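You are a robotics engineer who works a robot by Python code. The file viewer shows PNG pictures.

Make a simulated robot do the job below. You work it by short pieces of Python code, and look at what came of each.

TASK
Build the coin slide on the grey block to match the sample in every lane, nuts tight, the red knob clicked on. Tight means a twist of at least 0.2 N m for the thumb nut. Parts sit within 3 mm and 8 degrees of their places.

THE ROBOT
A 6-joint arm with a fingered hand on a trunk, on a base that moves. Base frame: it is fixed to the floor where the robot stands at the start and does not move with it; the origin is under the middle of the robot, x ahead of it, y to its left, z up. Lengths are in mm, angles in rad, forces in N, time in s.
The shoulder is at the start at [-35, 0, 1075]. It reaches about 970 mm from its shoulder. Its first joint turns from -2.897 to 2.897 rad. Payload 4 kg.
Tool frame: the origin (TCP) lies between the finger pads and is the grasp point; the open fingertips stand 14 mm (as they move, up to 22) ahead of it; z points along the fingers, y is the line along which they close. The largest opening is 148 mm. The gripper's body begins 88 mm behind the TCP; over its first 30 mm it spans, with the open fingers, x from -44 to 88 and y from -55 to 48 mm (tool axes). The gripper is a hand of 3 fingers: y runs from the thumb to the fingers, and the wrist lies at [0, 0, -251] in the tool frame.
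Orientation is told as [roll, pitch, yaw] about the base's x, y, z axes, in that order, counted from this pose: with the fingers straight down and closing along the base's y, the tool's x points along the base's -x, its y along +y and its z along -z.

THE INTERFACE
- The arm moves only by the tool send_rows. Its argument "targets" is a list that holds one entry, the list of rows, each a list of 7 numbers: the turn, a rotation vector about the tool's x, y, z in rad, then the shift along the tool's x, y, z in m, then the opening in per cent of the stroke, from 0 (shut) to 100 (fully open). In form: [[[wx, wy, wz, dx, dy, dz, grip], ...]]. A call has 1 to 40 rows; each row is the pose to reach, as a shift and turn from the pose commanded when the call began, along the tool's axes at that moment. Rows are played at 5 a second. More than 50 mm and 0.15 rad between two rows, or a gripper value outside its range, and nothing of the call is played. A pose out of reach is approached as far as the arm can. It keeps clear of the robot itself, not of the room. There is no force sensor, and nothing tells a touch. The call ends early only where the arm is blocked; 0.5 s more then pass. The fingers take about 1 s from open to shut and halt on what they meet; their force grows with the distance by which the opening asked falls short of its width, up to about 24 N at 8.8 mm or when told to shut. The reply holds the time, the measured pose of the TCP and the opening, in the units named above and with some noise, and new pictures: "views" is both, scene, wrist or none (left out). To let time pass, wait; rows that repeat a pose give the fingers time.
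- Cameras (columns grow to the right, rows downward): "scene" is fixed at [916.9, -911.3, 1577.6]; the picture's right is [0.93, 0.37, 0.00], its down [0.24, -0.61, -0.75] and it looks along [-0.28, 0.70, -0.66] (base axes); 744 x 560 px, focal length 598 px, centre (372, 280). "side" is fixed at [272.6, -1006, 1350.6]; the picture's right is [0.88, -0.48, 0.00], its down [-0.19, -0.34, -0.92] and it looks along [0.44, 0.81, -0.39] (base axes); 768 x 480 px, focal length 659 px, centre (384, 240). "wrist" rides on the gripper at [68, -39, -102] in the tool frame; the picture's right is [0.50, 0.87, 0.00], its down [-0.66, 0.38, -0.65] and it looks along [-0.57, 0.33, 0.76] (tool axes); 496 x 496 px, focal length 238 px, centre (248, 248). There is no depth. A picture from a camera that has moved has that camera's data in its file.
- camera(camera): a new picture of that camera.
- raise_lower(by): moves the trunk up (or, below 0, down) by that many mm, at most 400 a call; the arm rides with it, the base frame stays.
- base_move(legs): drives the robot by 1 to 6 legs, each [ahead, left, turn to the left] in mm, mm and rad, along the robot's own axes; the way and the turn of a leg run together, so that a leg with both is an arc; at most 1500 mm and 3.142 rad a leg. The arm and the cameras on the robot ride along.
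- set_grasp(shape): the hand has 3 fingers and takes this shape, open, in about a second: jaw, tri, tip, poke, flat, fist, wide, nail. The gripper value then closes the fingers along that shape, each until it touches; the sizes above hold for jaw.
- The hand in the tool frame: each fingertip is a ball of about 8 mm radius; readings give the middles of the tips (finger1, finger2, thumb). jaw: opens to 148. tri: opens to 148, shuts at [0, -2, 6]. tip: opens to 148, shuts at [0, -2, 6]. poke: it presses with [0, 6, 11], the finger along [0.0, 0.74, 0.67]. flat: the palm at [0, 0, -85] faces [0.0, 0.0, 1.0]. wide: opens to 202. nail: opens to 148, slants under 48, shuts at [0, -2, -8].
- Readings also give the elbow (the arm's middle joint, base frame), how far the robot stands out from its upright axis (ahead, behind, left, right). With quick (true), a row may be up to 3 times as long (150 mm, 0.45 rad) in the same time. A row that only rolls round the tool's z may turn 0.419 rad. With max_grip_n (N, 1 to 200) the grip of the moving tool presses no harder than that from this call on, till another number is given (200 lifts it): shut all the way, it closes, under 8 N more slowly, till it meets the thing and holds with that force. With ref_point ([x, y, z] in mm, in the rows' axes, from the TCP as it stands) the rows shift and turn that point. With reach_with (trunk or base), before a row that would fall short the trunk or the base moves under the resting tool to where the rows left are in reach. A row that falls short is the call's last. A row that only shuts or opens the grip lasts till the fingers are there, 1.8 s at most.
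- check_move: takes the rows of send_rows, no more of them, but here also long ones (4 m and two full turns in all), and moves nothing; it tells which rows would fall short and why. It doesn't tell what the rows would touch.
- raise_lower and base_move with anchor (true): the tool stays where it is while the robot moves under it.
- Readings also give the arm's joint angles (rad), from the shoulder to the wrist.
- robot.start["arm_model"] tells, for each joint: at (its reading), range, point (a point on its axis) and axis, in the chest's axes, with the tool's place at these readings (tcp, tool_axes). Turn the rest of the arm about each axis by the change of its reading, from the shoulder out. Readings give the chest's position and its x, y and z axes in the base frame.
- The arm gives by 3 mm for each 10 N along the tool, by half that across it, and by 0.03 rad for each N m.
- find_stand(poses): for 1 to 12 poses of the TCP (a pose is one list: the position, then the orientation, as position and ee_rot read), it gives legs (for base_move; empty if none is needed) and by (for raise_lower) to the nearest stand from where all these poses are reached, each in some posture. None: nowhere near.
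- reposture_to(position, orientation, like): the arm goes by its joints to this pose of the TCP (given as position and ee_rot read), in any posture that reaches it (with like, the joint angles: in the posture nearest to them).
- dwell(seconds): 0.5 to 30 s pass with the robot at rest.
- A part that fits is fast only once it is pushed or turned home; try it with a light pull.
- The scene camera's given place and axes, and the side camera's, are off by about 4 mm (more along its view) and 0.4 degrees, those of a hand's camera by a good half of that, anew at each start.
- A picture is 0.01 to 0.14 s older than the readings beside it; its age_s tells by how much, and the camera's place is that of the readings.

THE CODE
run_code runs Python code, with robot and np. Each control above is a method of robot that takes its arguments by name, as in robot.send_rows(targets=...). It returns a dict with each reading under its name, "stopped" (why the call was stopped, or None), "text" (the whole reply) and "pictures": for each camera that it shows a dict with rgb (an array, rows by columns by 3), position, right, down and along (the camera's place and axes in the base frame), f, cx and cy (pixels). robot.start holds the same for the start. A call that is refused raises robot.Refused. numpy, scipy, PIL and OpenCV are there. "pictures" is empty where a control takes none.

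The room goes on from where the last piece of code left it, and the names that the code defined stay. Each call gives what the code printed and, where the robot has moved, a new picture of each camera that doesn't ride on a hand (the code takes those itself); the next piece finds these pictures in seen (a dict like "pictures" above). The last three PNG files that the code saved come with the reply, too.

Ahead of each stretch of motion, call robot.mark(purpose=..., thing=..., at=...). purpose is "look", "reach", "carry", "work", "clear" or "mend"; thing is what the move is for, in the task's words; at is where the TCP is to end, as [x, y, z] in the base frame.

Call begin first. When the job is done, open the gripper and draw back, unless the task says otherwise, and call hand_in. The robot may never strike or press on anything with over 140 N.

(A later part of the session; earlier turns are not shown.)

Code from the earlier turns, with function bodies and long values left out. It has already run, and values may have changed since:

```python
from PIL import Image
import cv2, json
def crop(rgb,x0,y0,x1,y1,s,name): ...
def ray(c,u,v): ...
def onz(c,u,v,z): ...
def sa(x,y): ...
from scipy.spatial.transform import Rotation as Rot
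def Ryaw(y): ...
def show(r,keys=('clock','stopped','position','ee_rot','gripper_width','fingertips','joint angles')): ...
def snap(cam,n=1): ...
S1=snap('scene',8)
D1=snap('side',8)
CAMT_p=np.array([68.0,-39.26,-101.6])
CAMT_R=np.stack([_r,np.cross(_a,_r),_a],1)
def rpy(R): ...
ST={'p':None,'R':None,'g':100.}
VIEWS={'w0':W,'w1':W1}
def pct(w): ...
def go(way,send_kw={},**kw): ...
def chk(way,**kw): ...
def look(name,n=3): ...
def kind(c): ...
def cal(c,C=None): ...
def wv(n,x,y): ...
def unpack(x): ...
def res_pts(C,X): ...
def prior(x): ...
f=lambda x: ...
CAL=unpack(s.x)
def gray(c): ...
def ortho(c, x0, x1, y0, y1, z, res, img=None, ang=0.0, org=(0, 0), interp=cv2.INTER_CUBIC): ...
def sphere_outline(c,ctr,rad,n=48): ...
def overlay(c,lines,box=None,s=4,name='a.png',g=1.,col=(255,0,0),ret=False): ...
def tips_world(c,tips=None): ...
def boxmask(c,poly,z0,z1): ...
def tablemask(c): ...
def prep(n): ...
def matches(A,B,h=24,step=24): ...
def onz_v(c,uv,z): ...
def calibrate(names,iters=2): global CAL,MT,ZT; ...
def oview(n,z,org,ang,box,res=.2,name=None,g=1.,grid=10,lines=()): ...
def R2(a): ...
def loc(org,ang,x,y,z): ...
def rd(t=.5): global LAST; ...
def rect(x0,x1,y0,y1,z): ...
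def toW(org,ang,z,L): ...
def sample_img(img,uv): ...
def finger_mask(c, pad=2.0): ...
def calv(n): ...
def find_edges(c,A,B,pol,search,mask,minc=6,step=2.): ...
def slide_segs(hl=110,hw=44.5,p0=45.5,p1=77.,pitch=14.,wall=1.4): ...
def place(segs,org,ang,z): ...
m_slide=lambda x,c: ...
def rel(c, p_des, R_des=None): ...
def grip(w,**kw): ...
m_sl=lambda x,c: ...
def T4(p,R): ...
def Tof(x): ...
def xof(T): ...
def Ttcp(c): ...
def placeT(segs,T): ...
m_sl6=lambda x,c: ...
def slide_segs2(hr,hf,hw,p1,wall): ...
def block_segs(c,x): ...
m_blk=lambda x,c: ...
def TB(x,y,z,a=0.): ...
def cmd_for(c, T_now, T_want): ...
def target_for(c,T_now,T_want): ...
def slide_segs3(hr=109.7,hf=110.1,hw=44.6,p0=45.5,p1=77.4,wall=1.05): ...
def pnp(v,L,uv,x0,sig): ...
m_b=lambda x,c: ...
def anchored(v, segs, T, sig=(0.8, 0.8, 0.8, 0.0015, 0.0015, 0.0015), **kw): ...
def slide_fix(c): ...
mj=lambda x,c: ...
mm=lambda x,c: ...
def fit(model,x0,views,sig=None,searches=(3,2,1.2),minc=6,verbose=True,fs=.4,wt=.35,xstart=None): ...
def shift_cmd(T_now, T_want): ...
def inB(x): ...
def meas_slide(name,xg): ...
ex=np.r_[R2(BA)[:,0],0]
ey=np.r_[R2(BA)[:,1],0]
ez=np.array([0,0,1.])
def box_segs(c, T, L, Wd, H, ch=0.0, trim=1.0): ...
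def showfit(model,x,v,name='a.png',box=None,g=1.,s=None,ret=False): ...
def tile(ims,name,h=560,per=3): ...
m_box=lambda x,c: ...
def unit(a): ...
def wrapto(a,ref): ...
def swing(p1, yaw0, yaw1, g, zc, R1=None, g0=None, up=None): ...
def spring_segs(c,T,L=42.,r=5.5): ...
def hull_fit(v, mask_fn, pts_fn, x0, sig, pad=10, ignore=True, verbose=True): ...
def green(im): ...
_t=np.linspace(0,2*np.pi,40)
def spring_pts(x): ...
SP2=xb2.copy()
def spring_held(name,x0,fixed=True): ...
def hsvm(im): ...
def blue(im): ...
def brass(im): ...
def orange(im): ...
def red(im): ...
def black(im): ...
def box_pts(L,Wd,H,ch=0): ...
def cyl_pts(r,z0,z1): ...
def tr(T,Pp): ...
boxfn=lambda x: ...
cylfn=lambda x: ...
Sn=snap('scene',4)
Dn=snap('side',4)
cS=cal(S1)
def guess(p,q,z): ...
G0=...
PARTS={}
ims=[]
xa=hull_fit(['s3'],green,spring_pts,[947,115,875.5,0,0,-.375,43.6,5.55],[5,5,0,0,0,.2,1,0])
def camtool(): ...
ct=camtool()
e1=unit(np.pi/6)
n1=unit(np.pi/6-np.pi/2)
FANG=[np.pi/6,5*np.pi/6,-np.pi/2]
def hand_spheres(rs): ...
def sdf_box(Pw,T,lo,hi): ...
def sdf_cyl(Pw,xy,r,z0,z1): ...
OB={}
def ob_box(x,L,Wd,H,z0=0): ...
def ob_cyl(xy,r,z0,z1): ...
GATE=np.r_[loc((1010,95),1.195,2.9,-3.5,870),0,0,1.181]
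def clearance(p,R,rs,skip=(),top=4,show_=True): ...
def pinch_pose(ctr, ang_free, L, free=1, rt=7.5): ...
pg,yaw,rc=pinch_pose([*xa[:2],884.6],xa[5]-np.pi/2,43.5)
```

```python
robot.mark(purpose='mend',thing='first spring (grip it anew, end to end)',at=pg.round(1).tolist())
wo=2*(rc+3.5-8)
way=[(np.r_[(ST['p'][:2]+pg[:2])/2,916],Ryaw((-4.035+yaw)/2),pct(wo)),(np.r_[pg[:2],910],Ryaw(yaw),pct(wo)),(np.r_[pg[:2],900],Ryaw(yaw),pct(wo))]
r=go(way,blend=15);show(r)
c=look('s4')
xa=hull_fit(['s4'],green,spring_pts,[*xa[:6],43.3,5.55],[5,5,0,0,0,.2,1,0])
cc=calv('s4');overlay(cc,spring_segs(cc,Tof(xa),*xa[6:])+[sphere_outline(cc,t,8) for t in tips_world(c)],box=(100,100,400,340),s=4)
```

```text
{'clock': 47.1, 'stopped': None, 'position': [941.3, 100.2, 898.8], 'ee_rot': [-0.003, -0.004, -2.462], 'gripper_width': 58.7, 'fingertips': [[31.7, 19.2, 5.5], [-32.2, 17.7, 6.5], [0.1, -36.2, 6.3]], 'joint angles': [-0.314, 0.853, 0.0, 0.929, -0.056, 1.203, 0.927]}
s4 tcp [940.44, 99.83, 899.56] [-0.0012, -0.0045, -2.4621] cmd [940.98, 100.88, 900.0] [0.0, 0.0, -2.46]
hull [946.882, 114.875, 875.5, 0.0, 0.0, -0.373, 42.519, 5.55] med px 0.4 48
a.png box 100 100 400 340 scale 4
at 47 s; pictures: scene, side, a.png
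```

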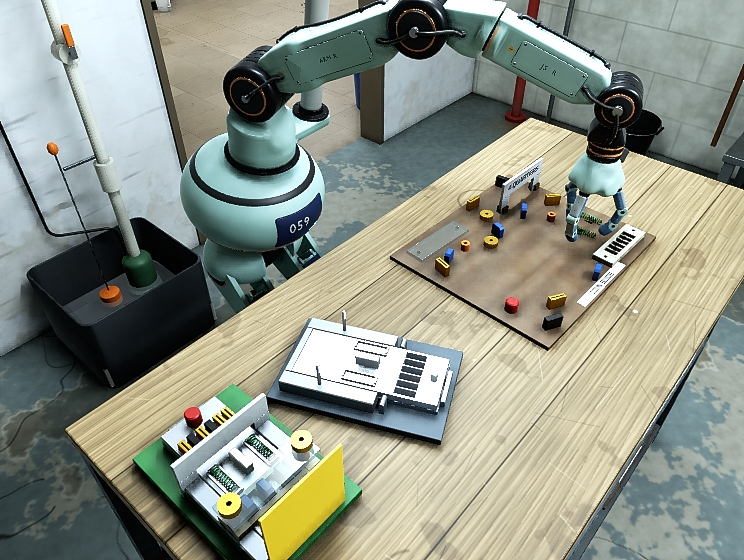

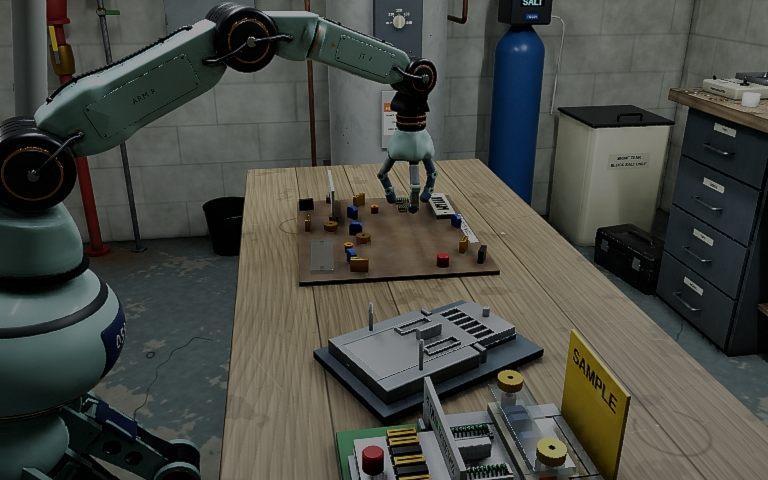

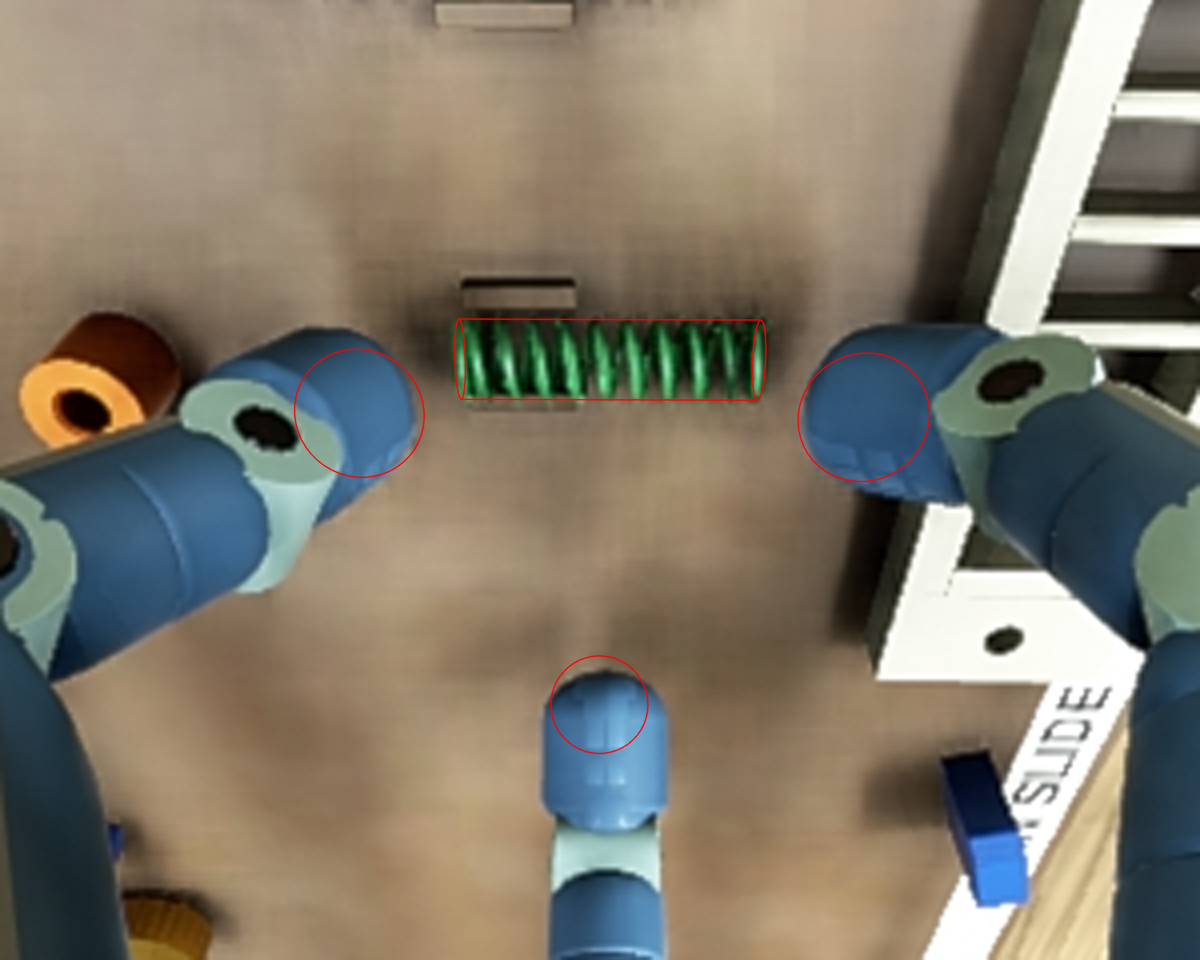

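```python
pg,yaw,rc=pinch_pose([*xa[:2],884.2],xa[5]-np.pi/2,42.5,rt=7.)
pd,Rd=rel(c,pg,Ryaw(yaw))
r=go([(pd+[0,0,8],Rd,ST['g']),(pd,Rd,ST['g'])],v=7,blend=4,v1=3);show(r)
r=grip(2*(rc-8)-7,max_grip_n=5);show(r)
show(rd())
c=look('s5');cc=cal(c);overlay(cc,[sphere_outline(cc,t,8) for t in tips_world(c)],box=(140,140,360,340),s=5.5,g=.8)
```

```text
{'clock': 48.3, 'stopped': None, 'position': [942.4, 99.9, 883.4], 'ee_rot': [0.003, 0.007, -2.464], 'gripper_width': 58.7, 'fingertips': [[31.7, 19.2, 5.5], [-32.2, 17.7, 6.5], [0.1, -36.2, 6.3]], 'joint angles': [-0.312, 0.862, 0.0, 0.955, -0.054, 1.157, 0.927]}
{'clock': 49.2, 'stopped': None, 'position': [942.4, 100.0, 883.9], 'ee_rot': [0.003, 0.007, -2.464], 'gripper_width': 47.1, 'fingertips': [[27.2, 17.1, 4.9], [-23.9, 14.4, 5.3], [0.2, -31.3, 5.9]], 'joint angles': [-0.312, 0.862, 0.0, 0.955, -0.054, 1.159, 0.927]}
{'clock': 49.7, 'stopped': None, 'position': [942.4, 100.0, 883.9], 'ee_rot': [0.003, 0.007, -2.464], 'gripper_width': 45.0, 'fingertips': [[25.5, 16.9, 5.8], [-20.4, 11.9, 3.5], [0.1, -30.0, 5.4]], 'joint angles': [-0.312, 0.862, 0.0, 0.955, -0.054, 1.159, 0.927]}
s5 tcp [941.34, 100.55, 885.18] [0.0026, 0.0047, -2.4632] cmd [941.48, 100.73, 884.64] [0.0012, 0.0045, -2.4653]
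a.png box 140 140 360 340 scale 5.5
at 50 s; pictures: scene, side, a.png
```

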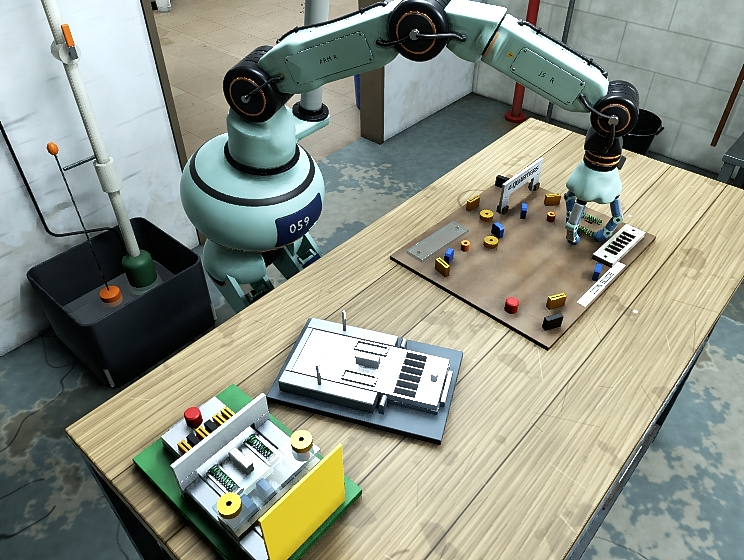

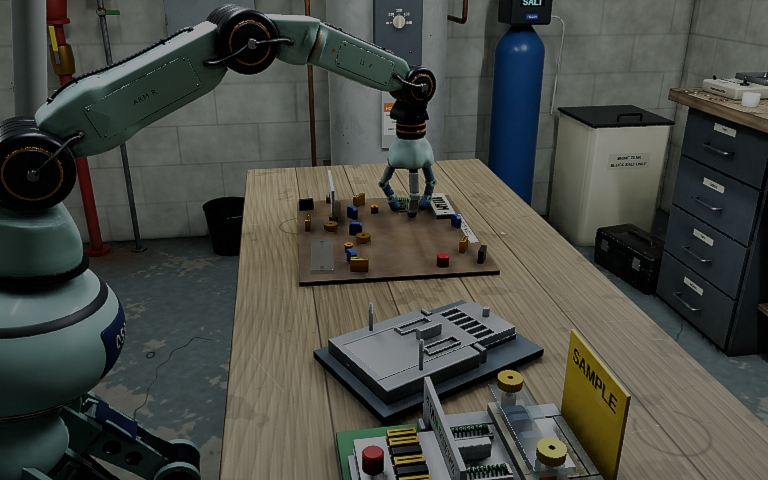

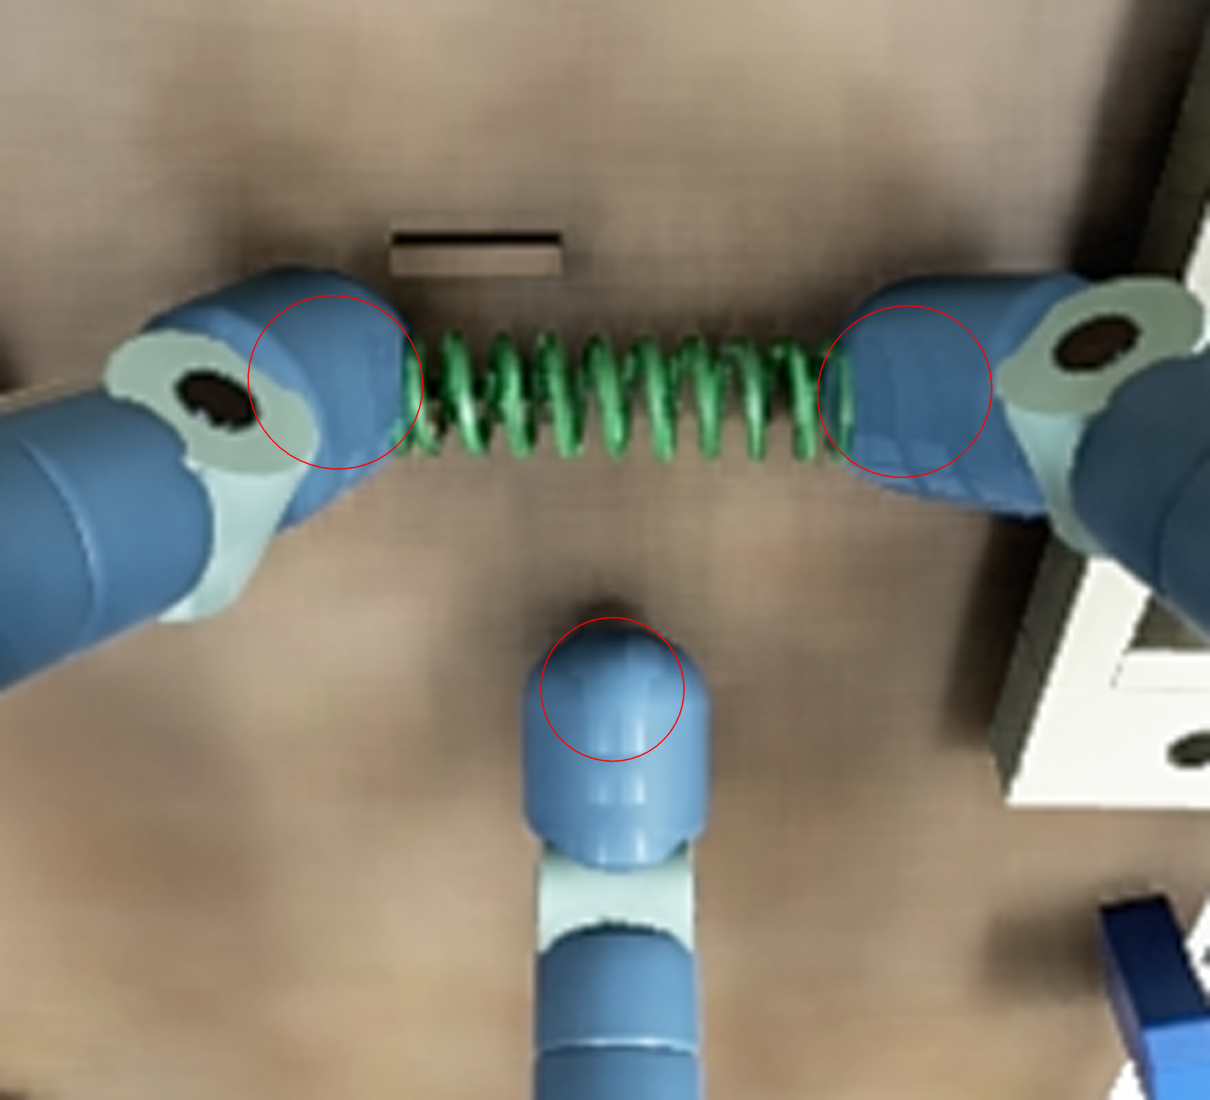

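```python
xh=hull_fit(['s5'],green,spring_pts,[*xa[:6],42.5,5.55],[5,5,3,0,.05,.2,0,0],pad=12,ignore=False)
G=np.linalg.inv(Ttcp(c))@Tof(xh)
robot.mark(purpose='carry',thing='first spring',at=[690,-416,913])
r=go([(ST['p']+[0,0,28],ST['R'],ST['g'])],v=8,v0=4);show(r)
c=look('s6')
xh=hull_fit(['s6'],green,spring_pts,list(xof(Ttcp(c)@G))+[42.5,5.55],[5,5,5,0,.2,.2,0,0],pad=14,ignore=False)
cc=calv('s6');Dn=snap('side',3);Sn=snap('scene',3)
tile([overlay(k,spring_segs(k,Tof(xh),42.5,5.55),s=None,ret=True,g=.8) for k in (cc,cal(Dn),cal(Sn))],'a.png',h=480)
```

```text
hull [946.148, 110.442, 876.666, 0.0, -0.01, -0.38, 42.5, 5.55] med px 0.37 48
{'clock': 51.0, 'stopped': None, 'position': [942.6, 99.1, 913.1], 'ee_rot': [0.003, 0.007, -2.464], 'gripper_width': 45.0, 'fingertips': [[26.1, 15.8, 5.8], [-20.4, 11.9, 3.5], [-0.9, -31.1, 5.2]], 'joint angles': [-0.314, 0.831, 0.0, 0.934, -0.052, 1.211, 0.925]}
s6 tcp [941.2, 101.0, 912.79] [0.0025, 0.006, -2.465] cmd [941.48, 100.73, 912.64] [0.0012, 0.0045, -2.4653]
hull [945.952, 111.219, 903.909, 0.001, -0.02, -0.352, 42.5, 5.55] med px 0.36 48
at 51 s; pictures: scene, side, a.png
```

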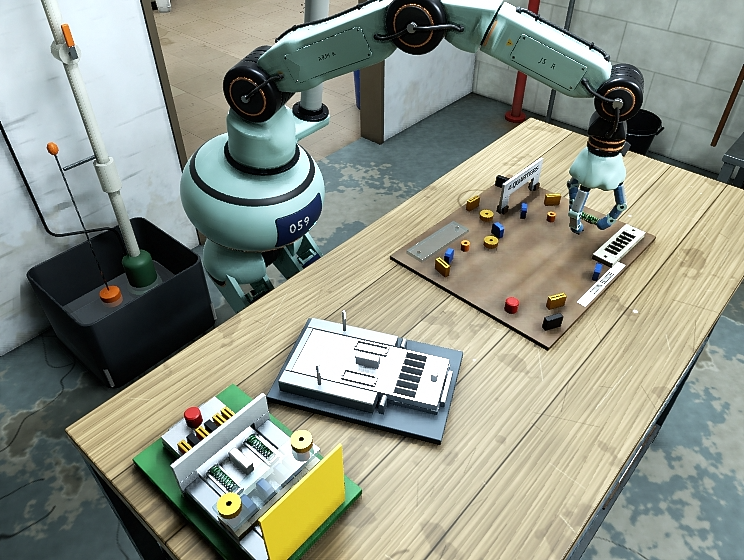

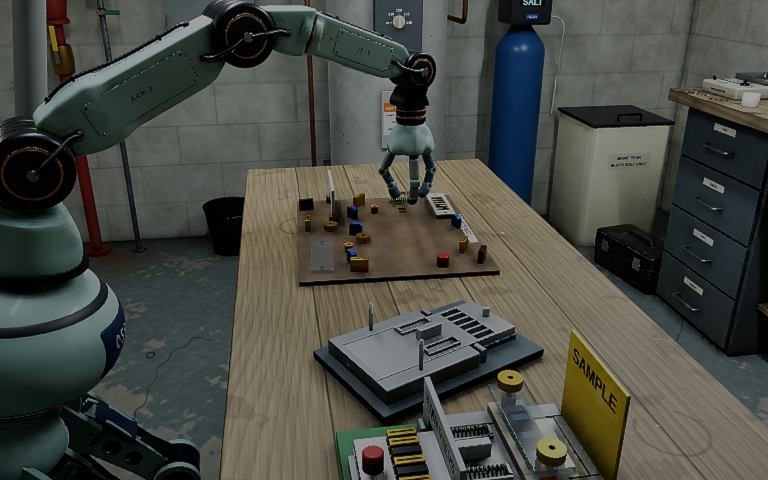

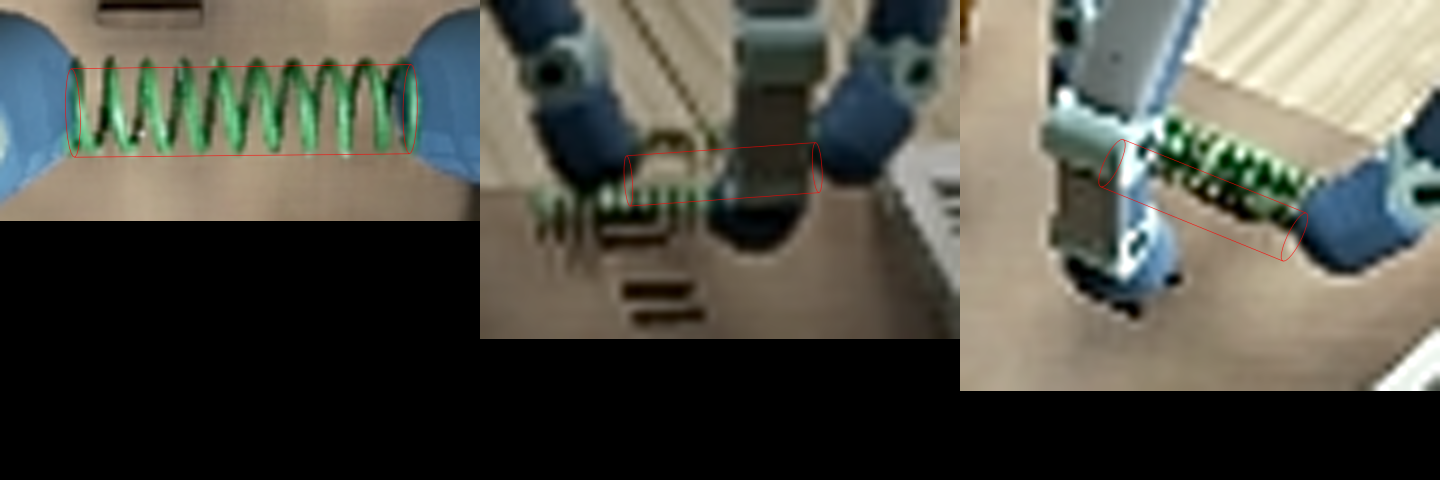

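```python
crop(VIEWS['s6']['rgb'],0,0,496,496,2.2,'a.png')
im=[overlay(cal(Dn),[],box=(370,170,440,230),s=10,ret=True,g=.7),overlay(cal(Sn),[],box=(560,190,630,250),s=10,ret=True,g=.8)]
Image.fromarray(np.hstack(im)).save('b.png')
```

```text
at 51 s; pictures: a.png, b.png
```

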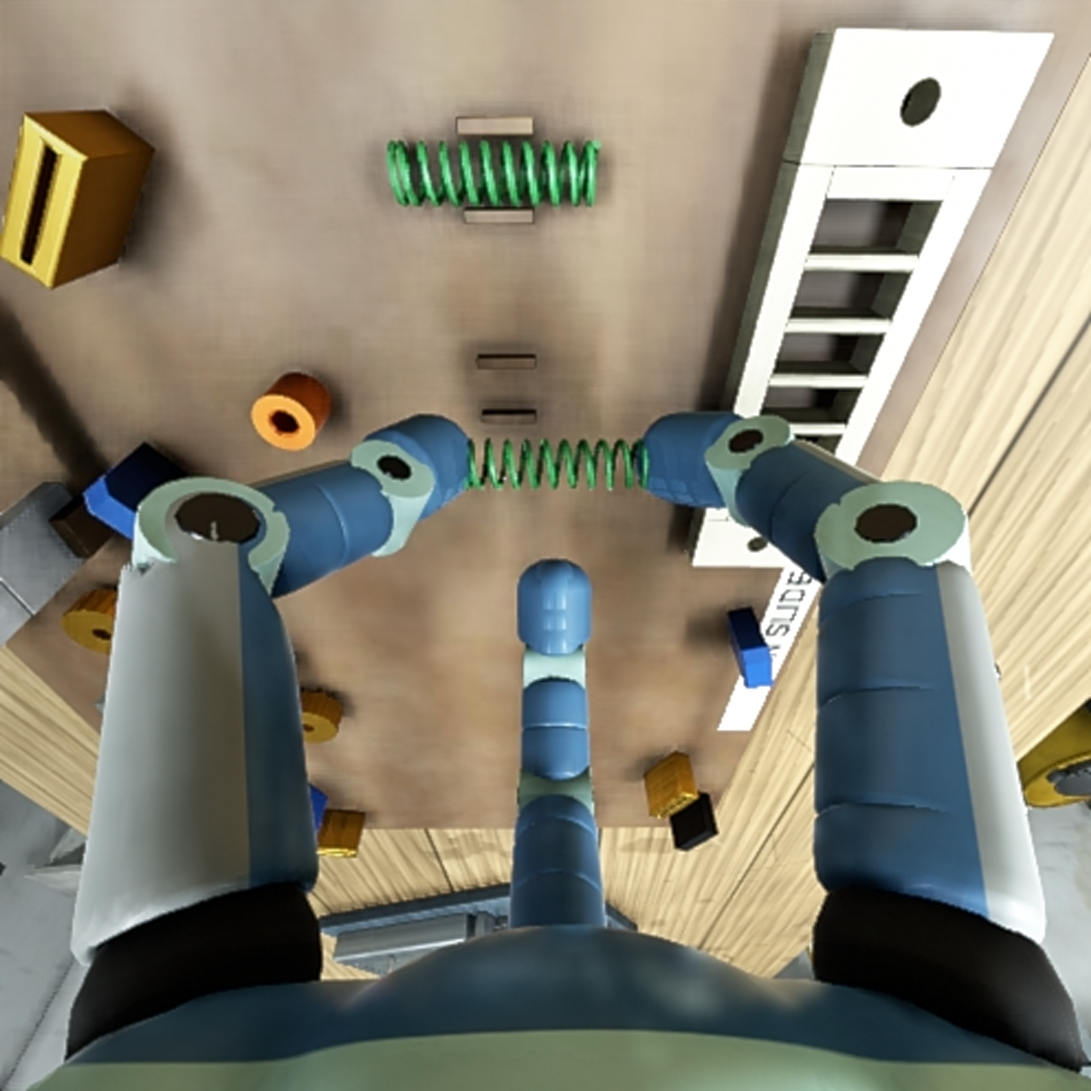

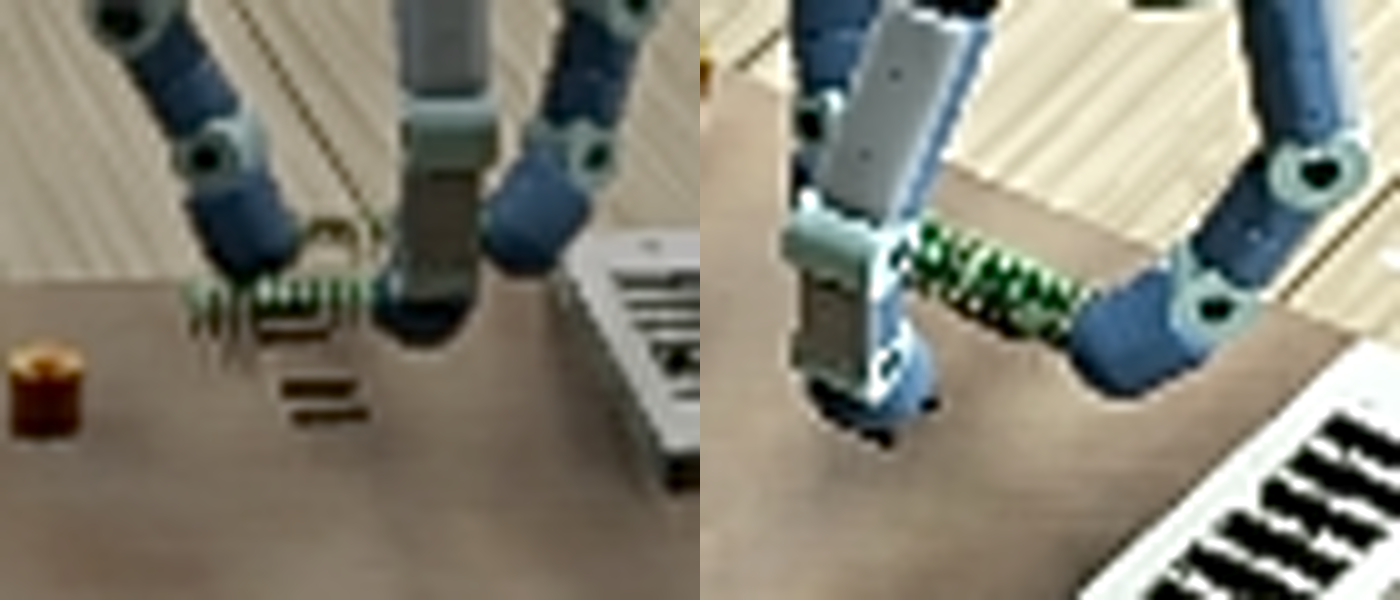

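```python
SP2=hull_fit(['s6'],green,spring_pts,[*SP2[:6],43.,5.55],[5,5,0,0,0,.2,1,0])
PARTS['insC']=hull_fit(['s6'],brass,boxfn,PARTS['insC'],[5,5,0,0,0,.3,1,1,1,0],pad=8)
G=np.linalg.inv(Ttcp(VIEWS['s6']))@Tof([*xh[:3],0,0,xh[5]])
SX,SY,ZS=59.8,.3,896.2
T=TB(SX-8.6,SY-30-2,913)@np.linalg.inv(G);pd,Rd=T[:3,3],T[:3,:3];yw=rpy(Rd)[2];Rd=Ryaw(yw);print(pd,yw)
way=swing(pd,-2.465,yw,ST['g'],958,Rd);chk(way,v=36,acc=10)
r=go(way,v=36,acc=10,v1=3);show(r)
c=look('s7');crop(c['rgb'],0,0,496,496,2.5,'a.png')
```

```text
hull [954.156, 168.019, 875.5, 0.0, 0.0, -0.372, 42.699, 5.55] med px 0.38 48
hull [871.491, 196.246, 870.0, 0.0, 0.0, 0.48, 29.288, 8.972, 23.529, 0.0] med px 0.28 48
[ 688.3 -412.8  921.9] -2.0254557564607314
23 every row is in reach
fingertips at the last pose, as now bent (base frame): [[714.0, -397.0, 916.0], [690.0, -437.0, 918.0], [661.0, -400.0, 917.0]]
{'clock': 56.1, 'stopped': None, 'position': [687.9, -413.7, 922.3], 'ee_rot': [-0.001, -0.005, -2.027], 'gripper_width': 45.0, 'fingertips': [[26.1, 15.8, 5.8], [-20.4, 11.9, 3.5], [0.1, -29.3, 4.7]], 'joint angles': [0.602, 0.792, 0.0, 1.021, 0.098, 1.189, -0.473]}
s7 tcp [687.08, -413.44, 922.27] [-0.0009, -0.0059, -2.0265] cmd [688.33, -412.82, 921.88] [0.0, 0.0, -2.0255]
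at 56 s; pictures: scene, side, a.png
```

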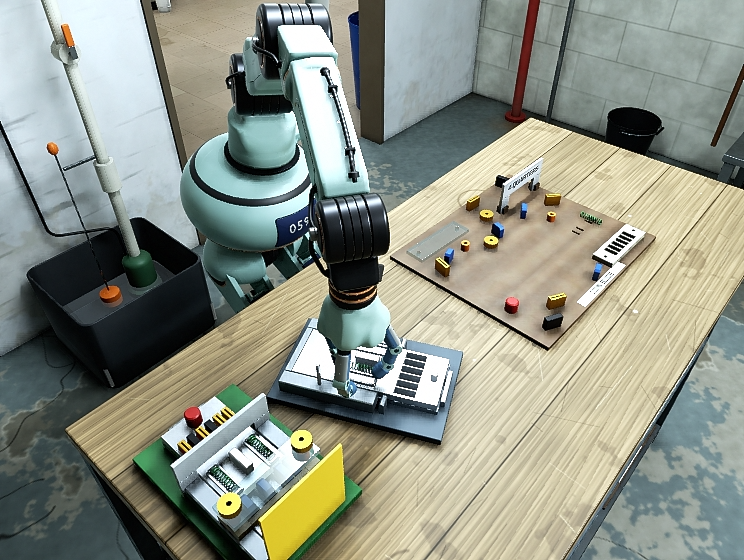

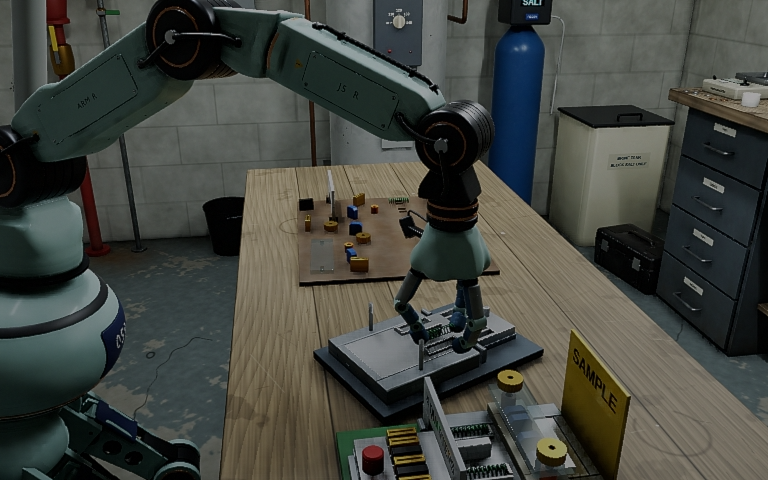

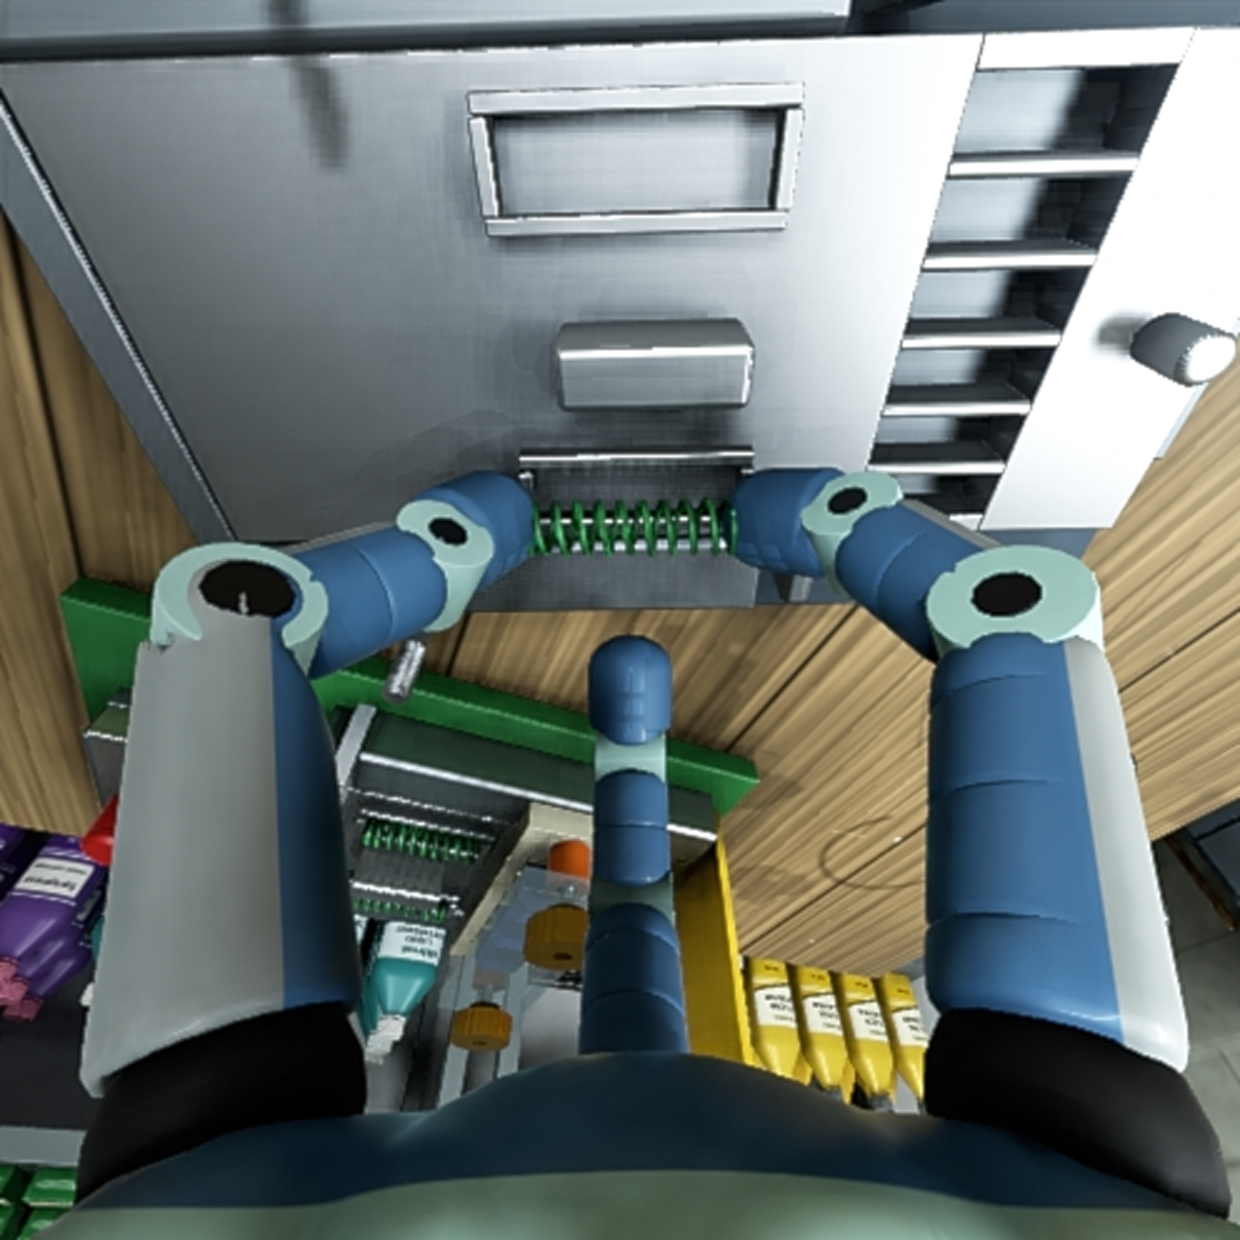

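```python
def pocket_segs(xc=-8.6,hl=26.3,yc=30.,hw=9.4,h=5.,sides=(1,-1)):
    S_=[]
    for s in sides:
        y0,y1=s*yc-hw,s*yc+hw
        S_+=[((xc-hl+1,y0,h),(xc+hl-1,y0,h),0),((xc-hl+1,y1,h),(xc+hl-1,y1,h),0),((xc-hl,y0+1,h),(xc-hl,y1-1,h),0),((xc+hl,y0+1,h),(xc+hl,y1-1,h),0)]
    return S_
def slide_anchor(c,hide=()):
    # edges of the slide; of a divider only the edge that is an outline from this camera
    o=np.linalg.inv(TB(SX,SY,ZS))[:3]@np.r_[c['position'],1];hr,hf,hw,p0,p1=109.7,110.1,44.6,45.5,77.4
    S_=[((-hr,-hw,0),(hf,-hw,0),0),((-hr,hw,0),(hf,hw,0),0),((hf,-hw,0),(hf,hw,0),0)]
    for i in range(6):
        a,b=(i-3)*14+1.3,(i-2)*14-1.3
        if i in hide: continue
        S_+=[((p0,a+1,0),(p0,b-1,0),-1),((p1,a+1,0),(p1,b-1,0),1)]
        if o[1]<a+5: S_.append(((p0+1,a,0),(p1-1,a,0),1))
        if o[1]>b-5: S_.append(((p0+1,b,0),(p1-1,b,0),-1))
    return S_
mk=lambda x,c:placeT(slide_anchor(c)+pocket_segs(*x[6:],sides=(1,)),Tof(x))
x=fit(mk,list(xof(TB(SX,SY,ZS)))+[-8.6,26.3,30,9.4,5],['s7'],sig=[2,2,1,.002,.002,.01,2,2,0,1,1],searches=(4,3,2,1.2));print(inB(x[:6]))
showfit(mk,x,'s7',box=(100,0,496,260))
xs_=x[:6]
xh=hull_fit(['s7'],green,spring_pts,list(xof(Ttcp(c)@G))+[42.5,5.55],[5,5,2,0,.05,.2,0,0],pad=10,ignore=False)
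print('spring in slide frame',np.round(xof(np.linalg.inv(Tof(xs_))@Tof(xh)),3).tolist())
cc=calv('s7');overlay(cc,spring_segs(cc,Tof(xh),42.5,5.55),s=10,name='b.png')
```

```text
fit [693.543, -370.123, 894.274, -0.003, -0.001, 0.087, -7.852, 26.461, 30.0, 9.373, 4.008] sd [0.118, 0.025, 0.208, 0.002, 0.002, 0.0, 0.149, 0.149, 0.0, 0.052, 0.623] n 799 med px 0.23
[59.1947, -0.8613, 894.2737, -0.003, -0.0012, -0.0004]
a.png box 100 0 496 260 scale 3.03
hull [687.007, -402.584, 912.863, -0.009, 0.036, 0.046, 42.5, 5.55] med px 0.48 48
spring in slide frame [-9.318, -31.823, 18.506, -0.006, 0.037, -0.041]
b.png box 196 186 309 237 scale 10
at 56 s; pictures: a.png, b.png
```

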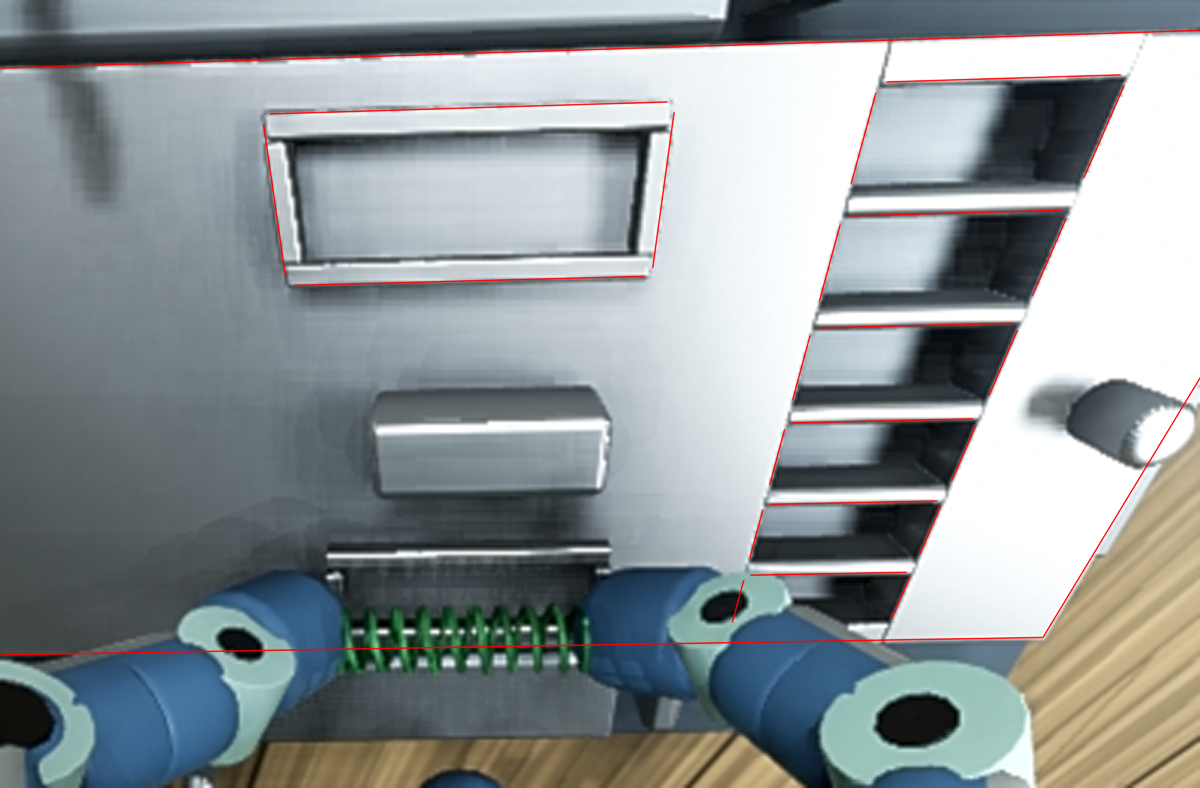

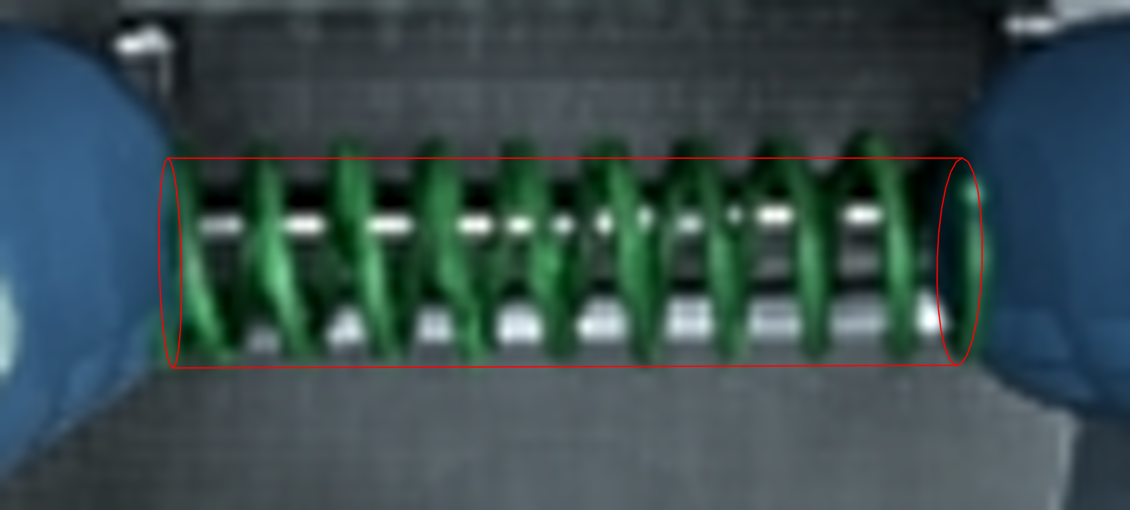

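```python
pd=ST['p']+1.3*ex-.3*ey-10.3*ez
r=go([(pd,ST['R'],ST['g'])],v=4,v0=3,v1=2);show(r)
c=look('s8')
robot.mark(purpose='clear',thing='first spring',at=(pd+[0,0,45]).round(1).tolist())
r=grip(57);show(r)
c=look('s9')
tile([overlay(calv(k),[],box=(170,140,330,270),s=5,ret=True,g=.7) for k in ('s8','s9')],'a.png',h=700,per=2)
```

```text
{'clock': 57.0, 'stopped': None, 'position': [690.9, -413.1, 916.5], 'ee_rot': [0.004, -0.003, -2.028], 'gripper_width': 45.4, 'fingertips': [[25.2, 15.2, 4.6], [-20.4, 11.9, 3.5], [0.2, -31.3, 6.1]], 'joint angles': [0.602, 0.805, 0.0, 1.021, 0.103, 1.176, -0.475]}
s8 tcp [690.0, -412.41, 914.5] [0.0036, -0.0024, -2.0259] cmd [689.65, -413.0, 911.58] [0.0, 0.0, -2.0255]
{'clock': 58.3, 'stopped': None, 'position': [688.7, -413.2, 913.5], 'ee_rot': [0.003, -0.003, -2.028], 'gripper_width': 55.2, 'fingertips': [[28.2, 17.3, 3.9], [-23.6, 14.8, 4.2], [-0.1, -35.9, 5.8]], 'joint angles': [0.602, 0.805, 0.0, 1.023, 0.103, 1.175, -0.475]}
s9 tcp [688.83, -413.03, 914.84] [0.0051, -0.0006, -2.0283] cmd [689.65, -413.0, 911.58] [0.0, 0.0, -2.0255]
at 59 s; pictures: scene, side, a.png
```

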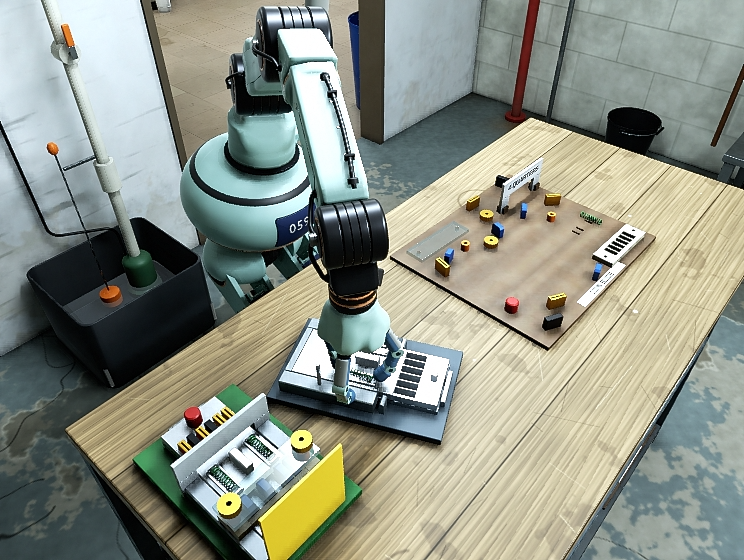

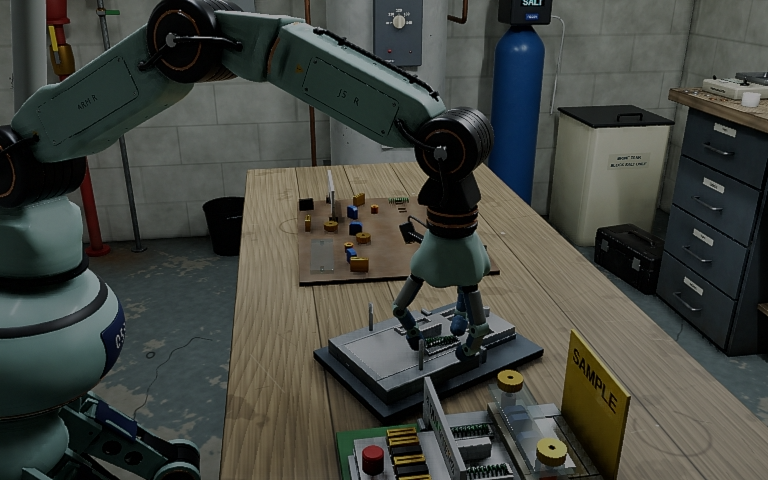

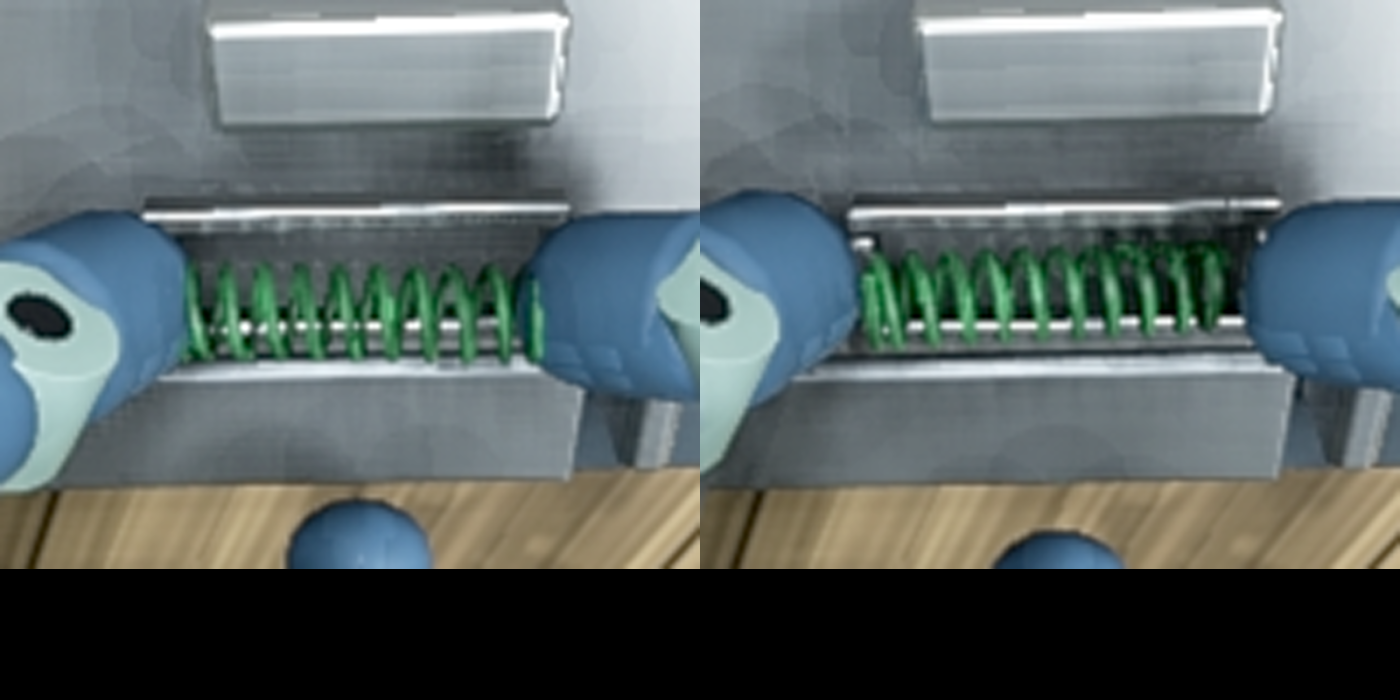

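```python
r=go([(ST['p']+[0,0,22],ST['R'],ST['g'])],v=8,v0=4);show(r)
c=look('s10');Dn=snap('side',3);Sn=snap('scene',3)
Tsp=TB(SX-7.9,SY-30,ZS+5.8)
tile([overlay(k,spring_segs(k,Tsp,42.5,5.8),s=None,ret=True,g=.8) for k in (calv('s10'),cal(Dn),cal(Sn))],'a.png',h=700,per=2)
```

```text
{'clock': 59.7, 'stopped': None, 'position': [691.0, -413.3, 932.5], 'ee_rot': [0.001, 0.0, -2.026], 'gripper_width': 57.9, 'fingertips': [[30.3, 17.4, 5.8], [-30.3, 18.1, 5.8], [0.2, -37.2, 7.1]], 'joint angles': [0.604, 0.789, 0.0, 0.997, 0.099, 1.218, -0.471]}
s10 tcp [689.25, -414.34, 933.32] [0.0, -0.0032, -2.0283] cmd [689.65, -413.0, 933.58] [0.0, 0.0, -2.0255]
at 60 s; pictures: scene, side, a.png
```

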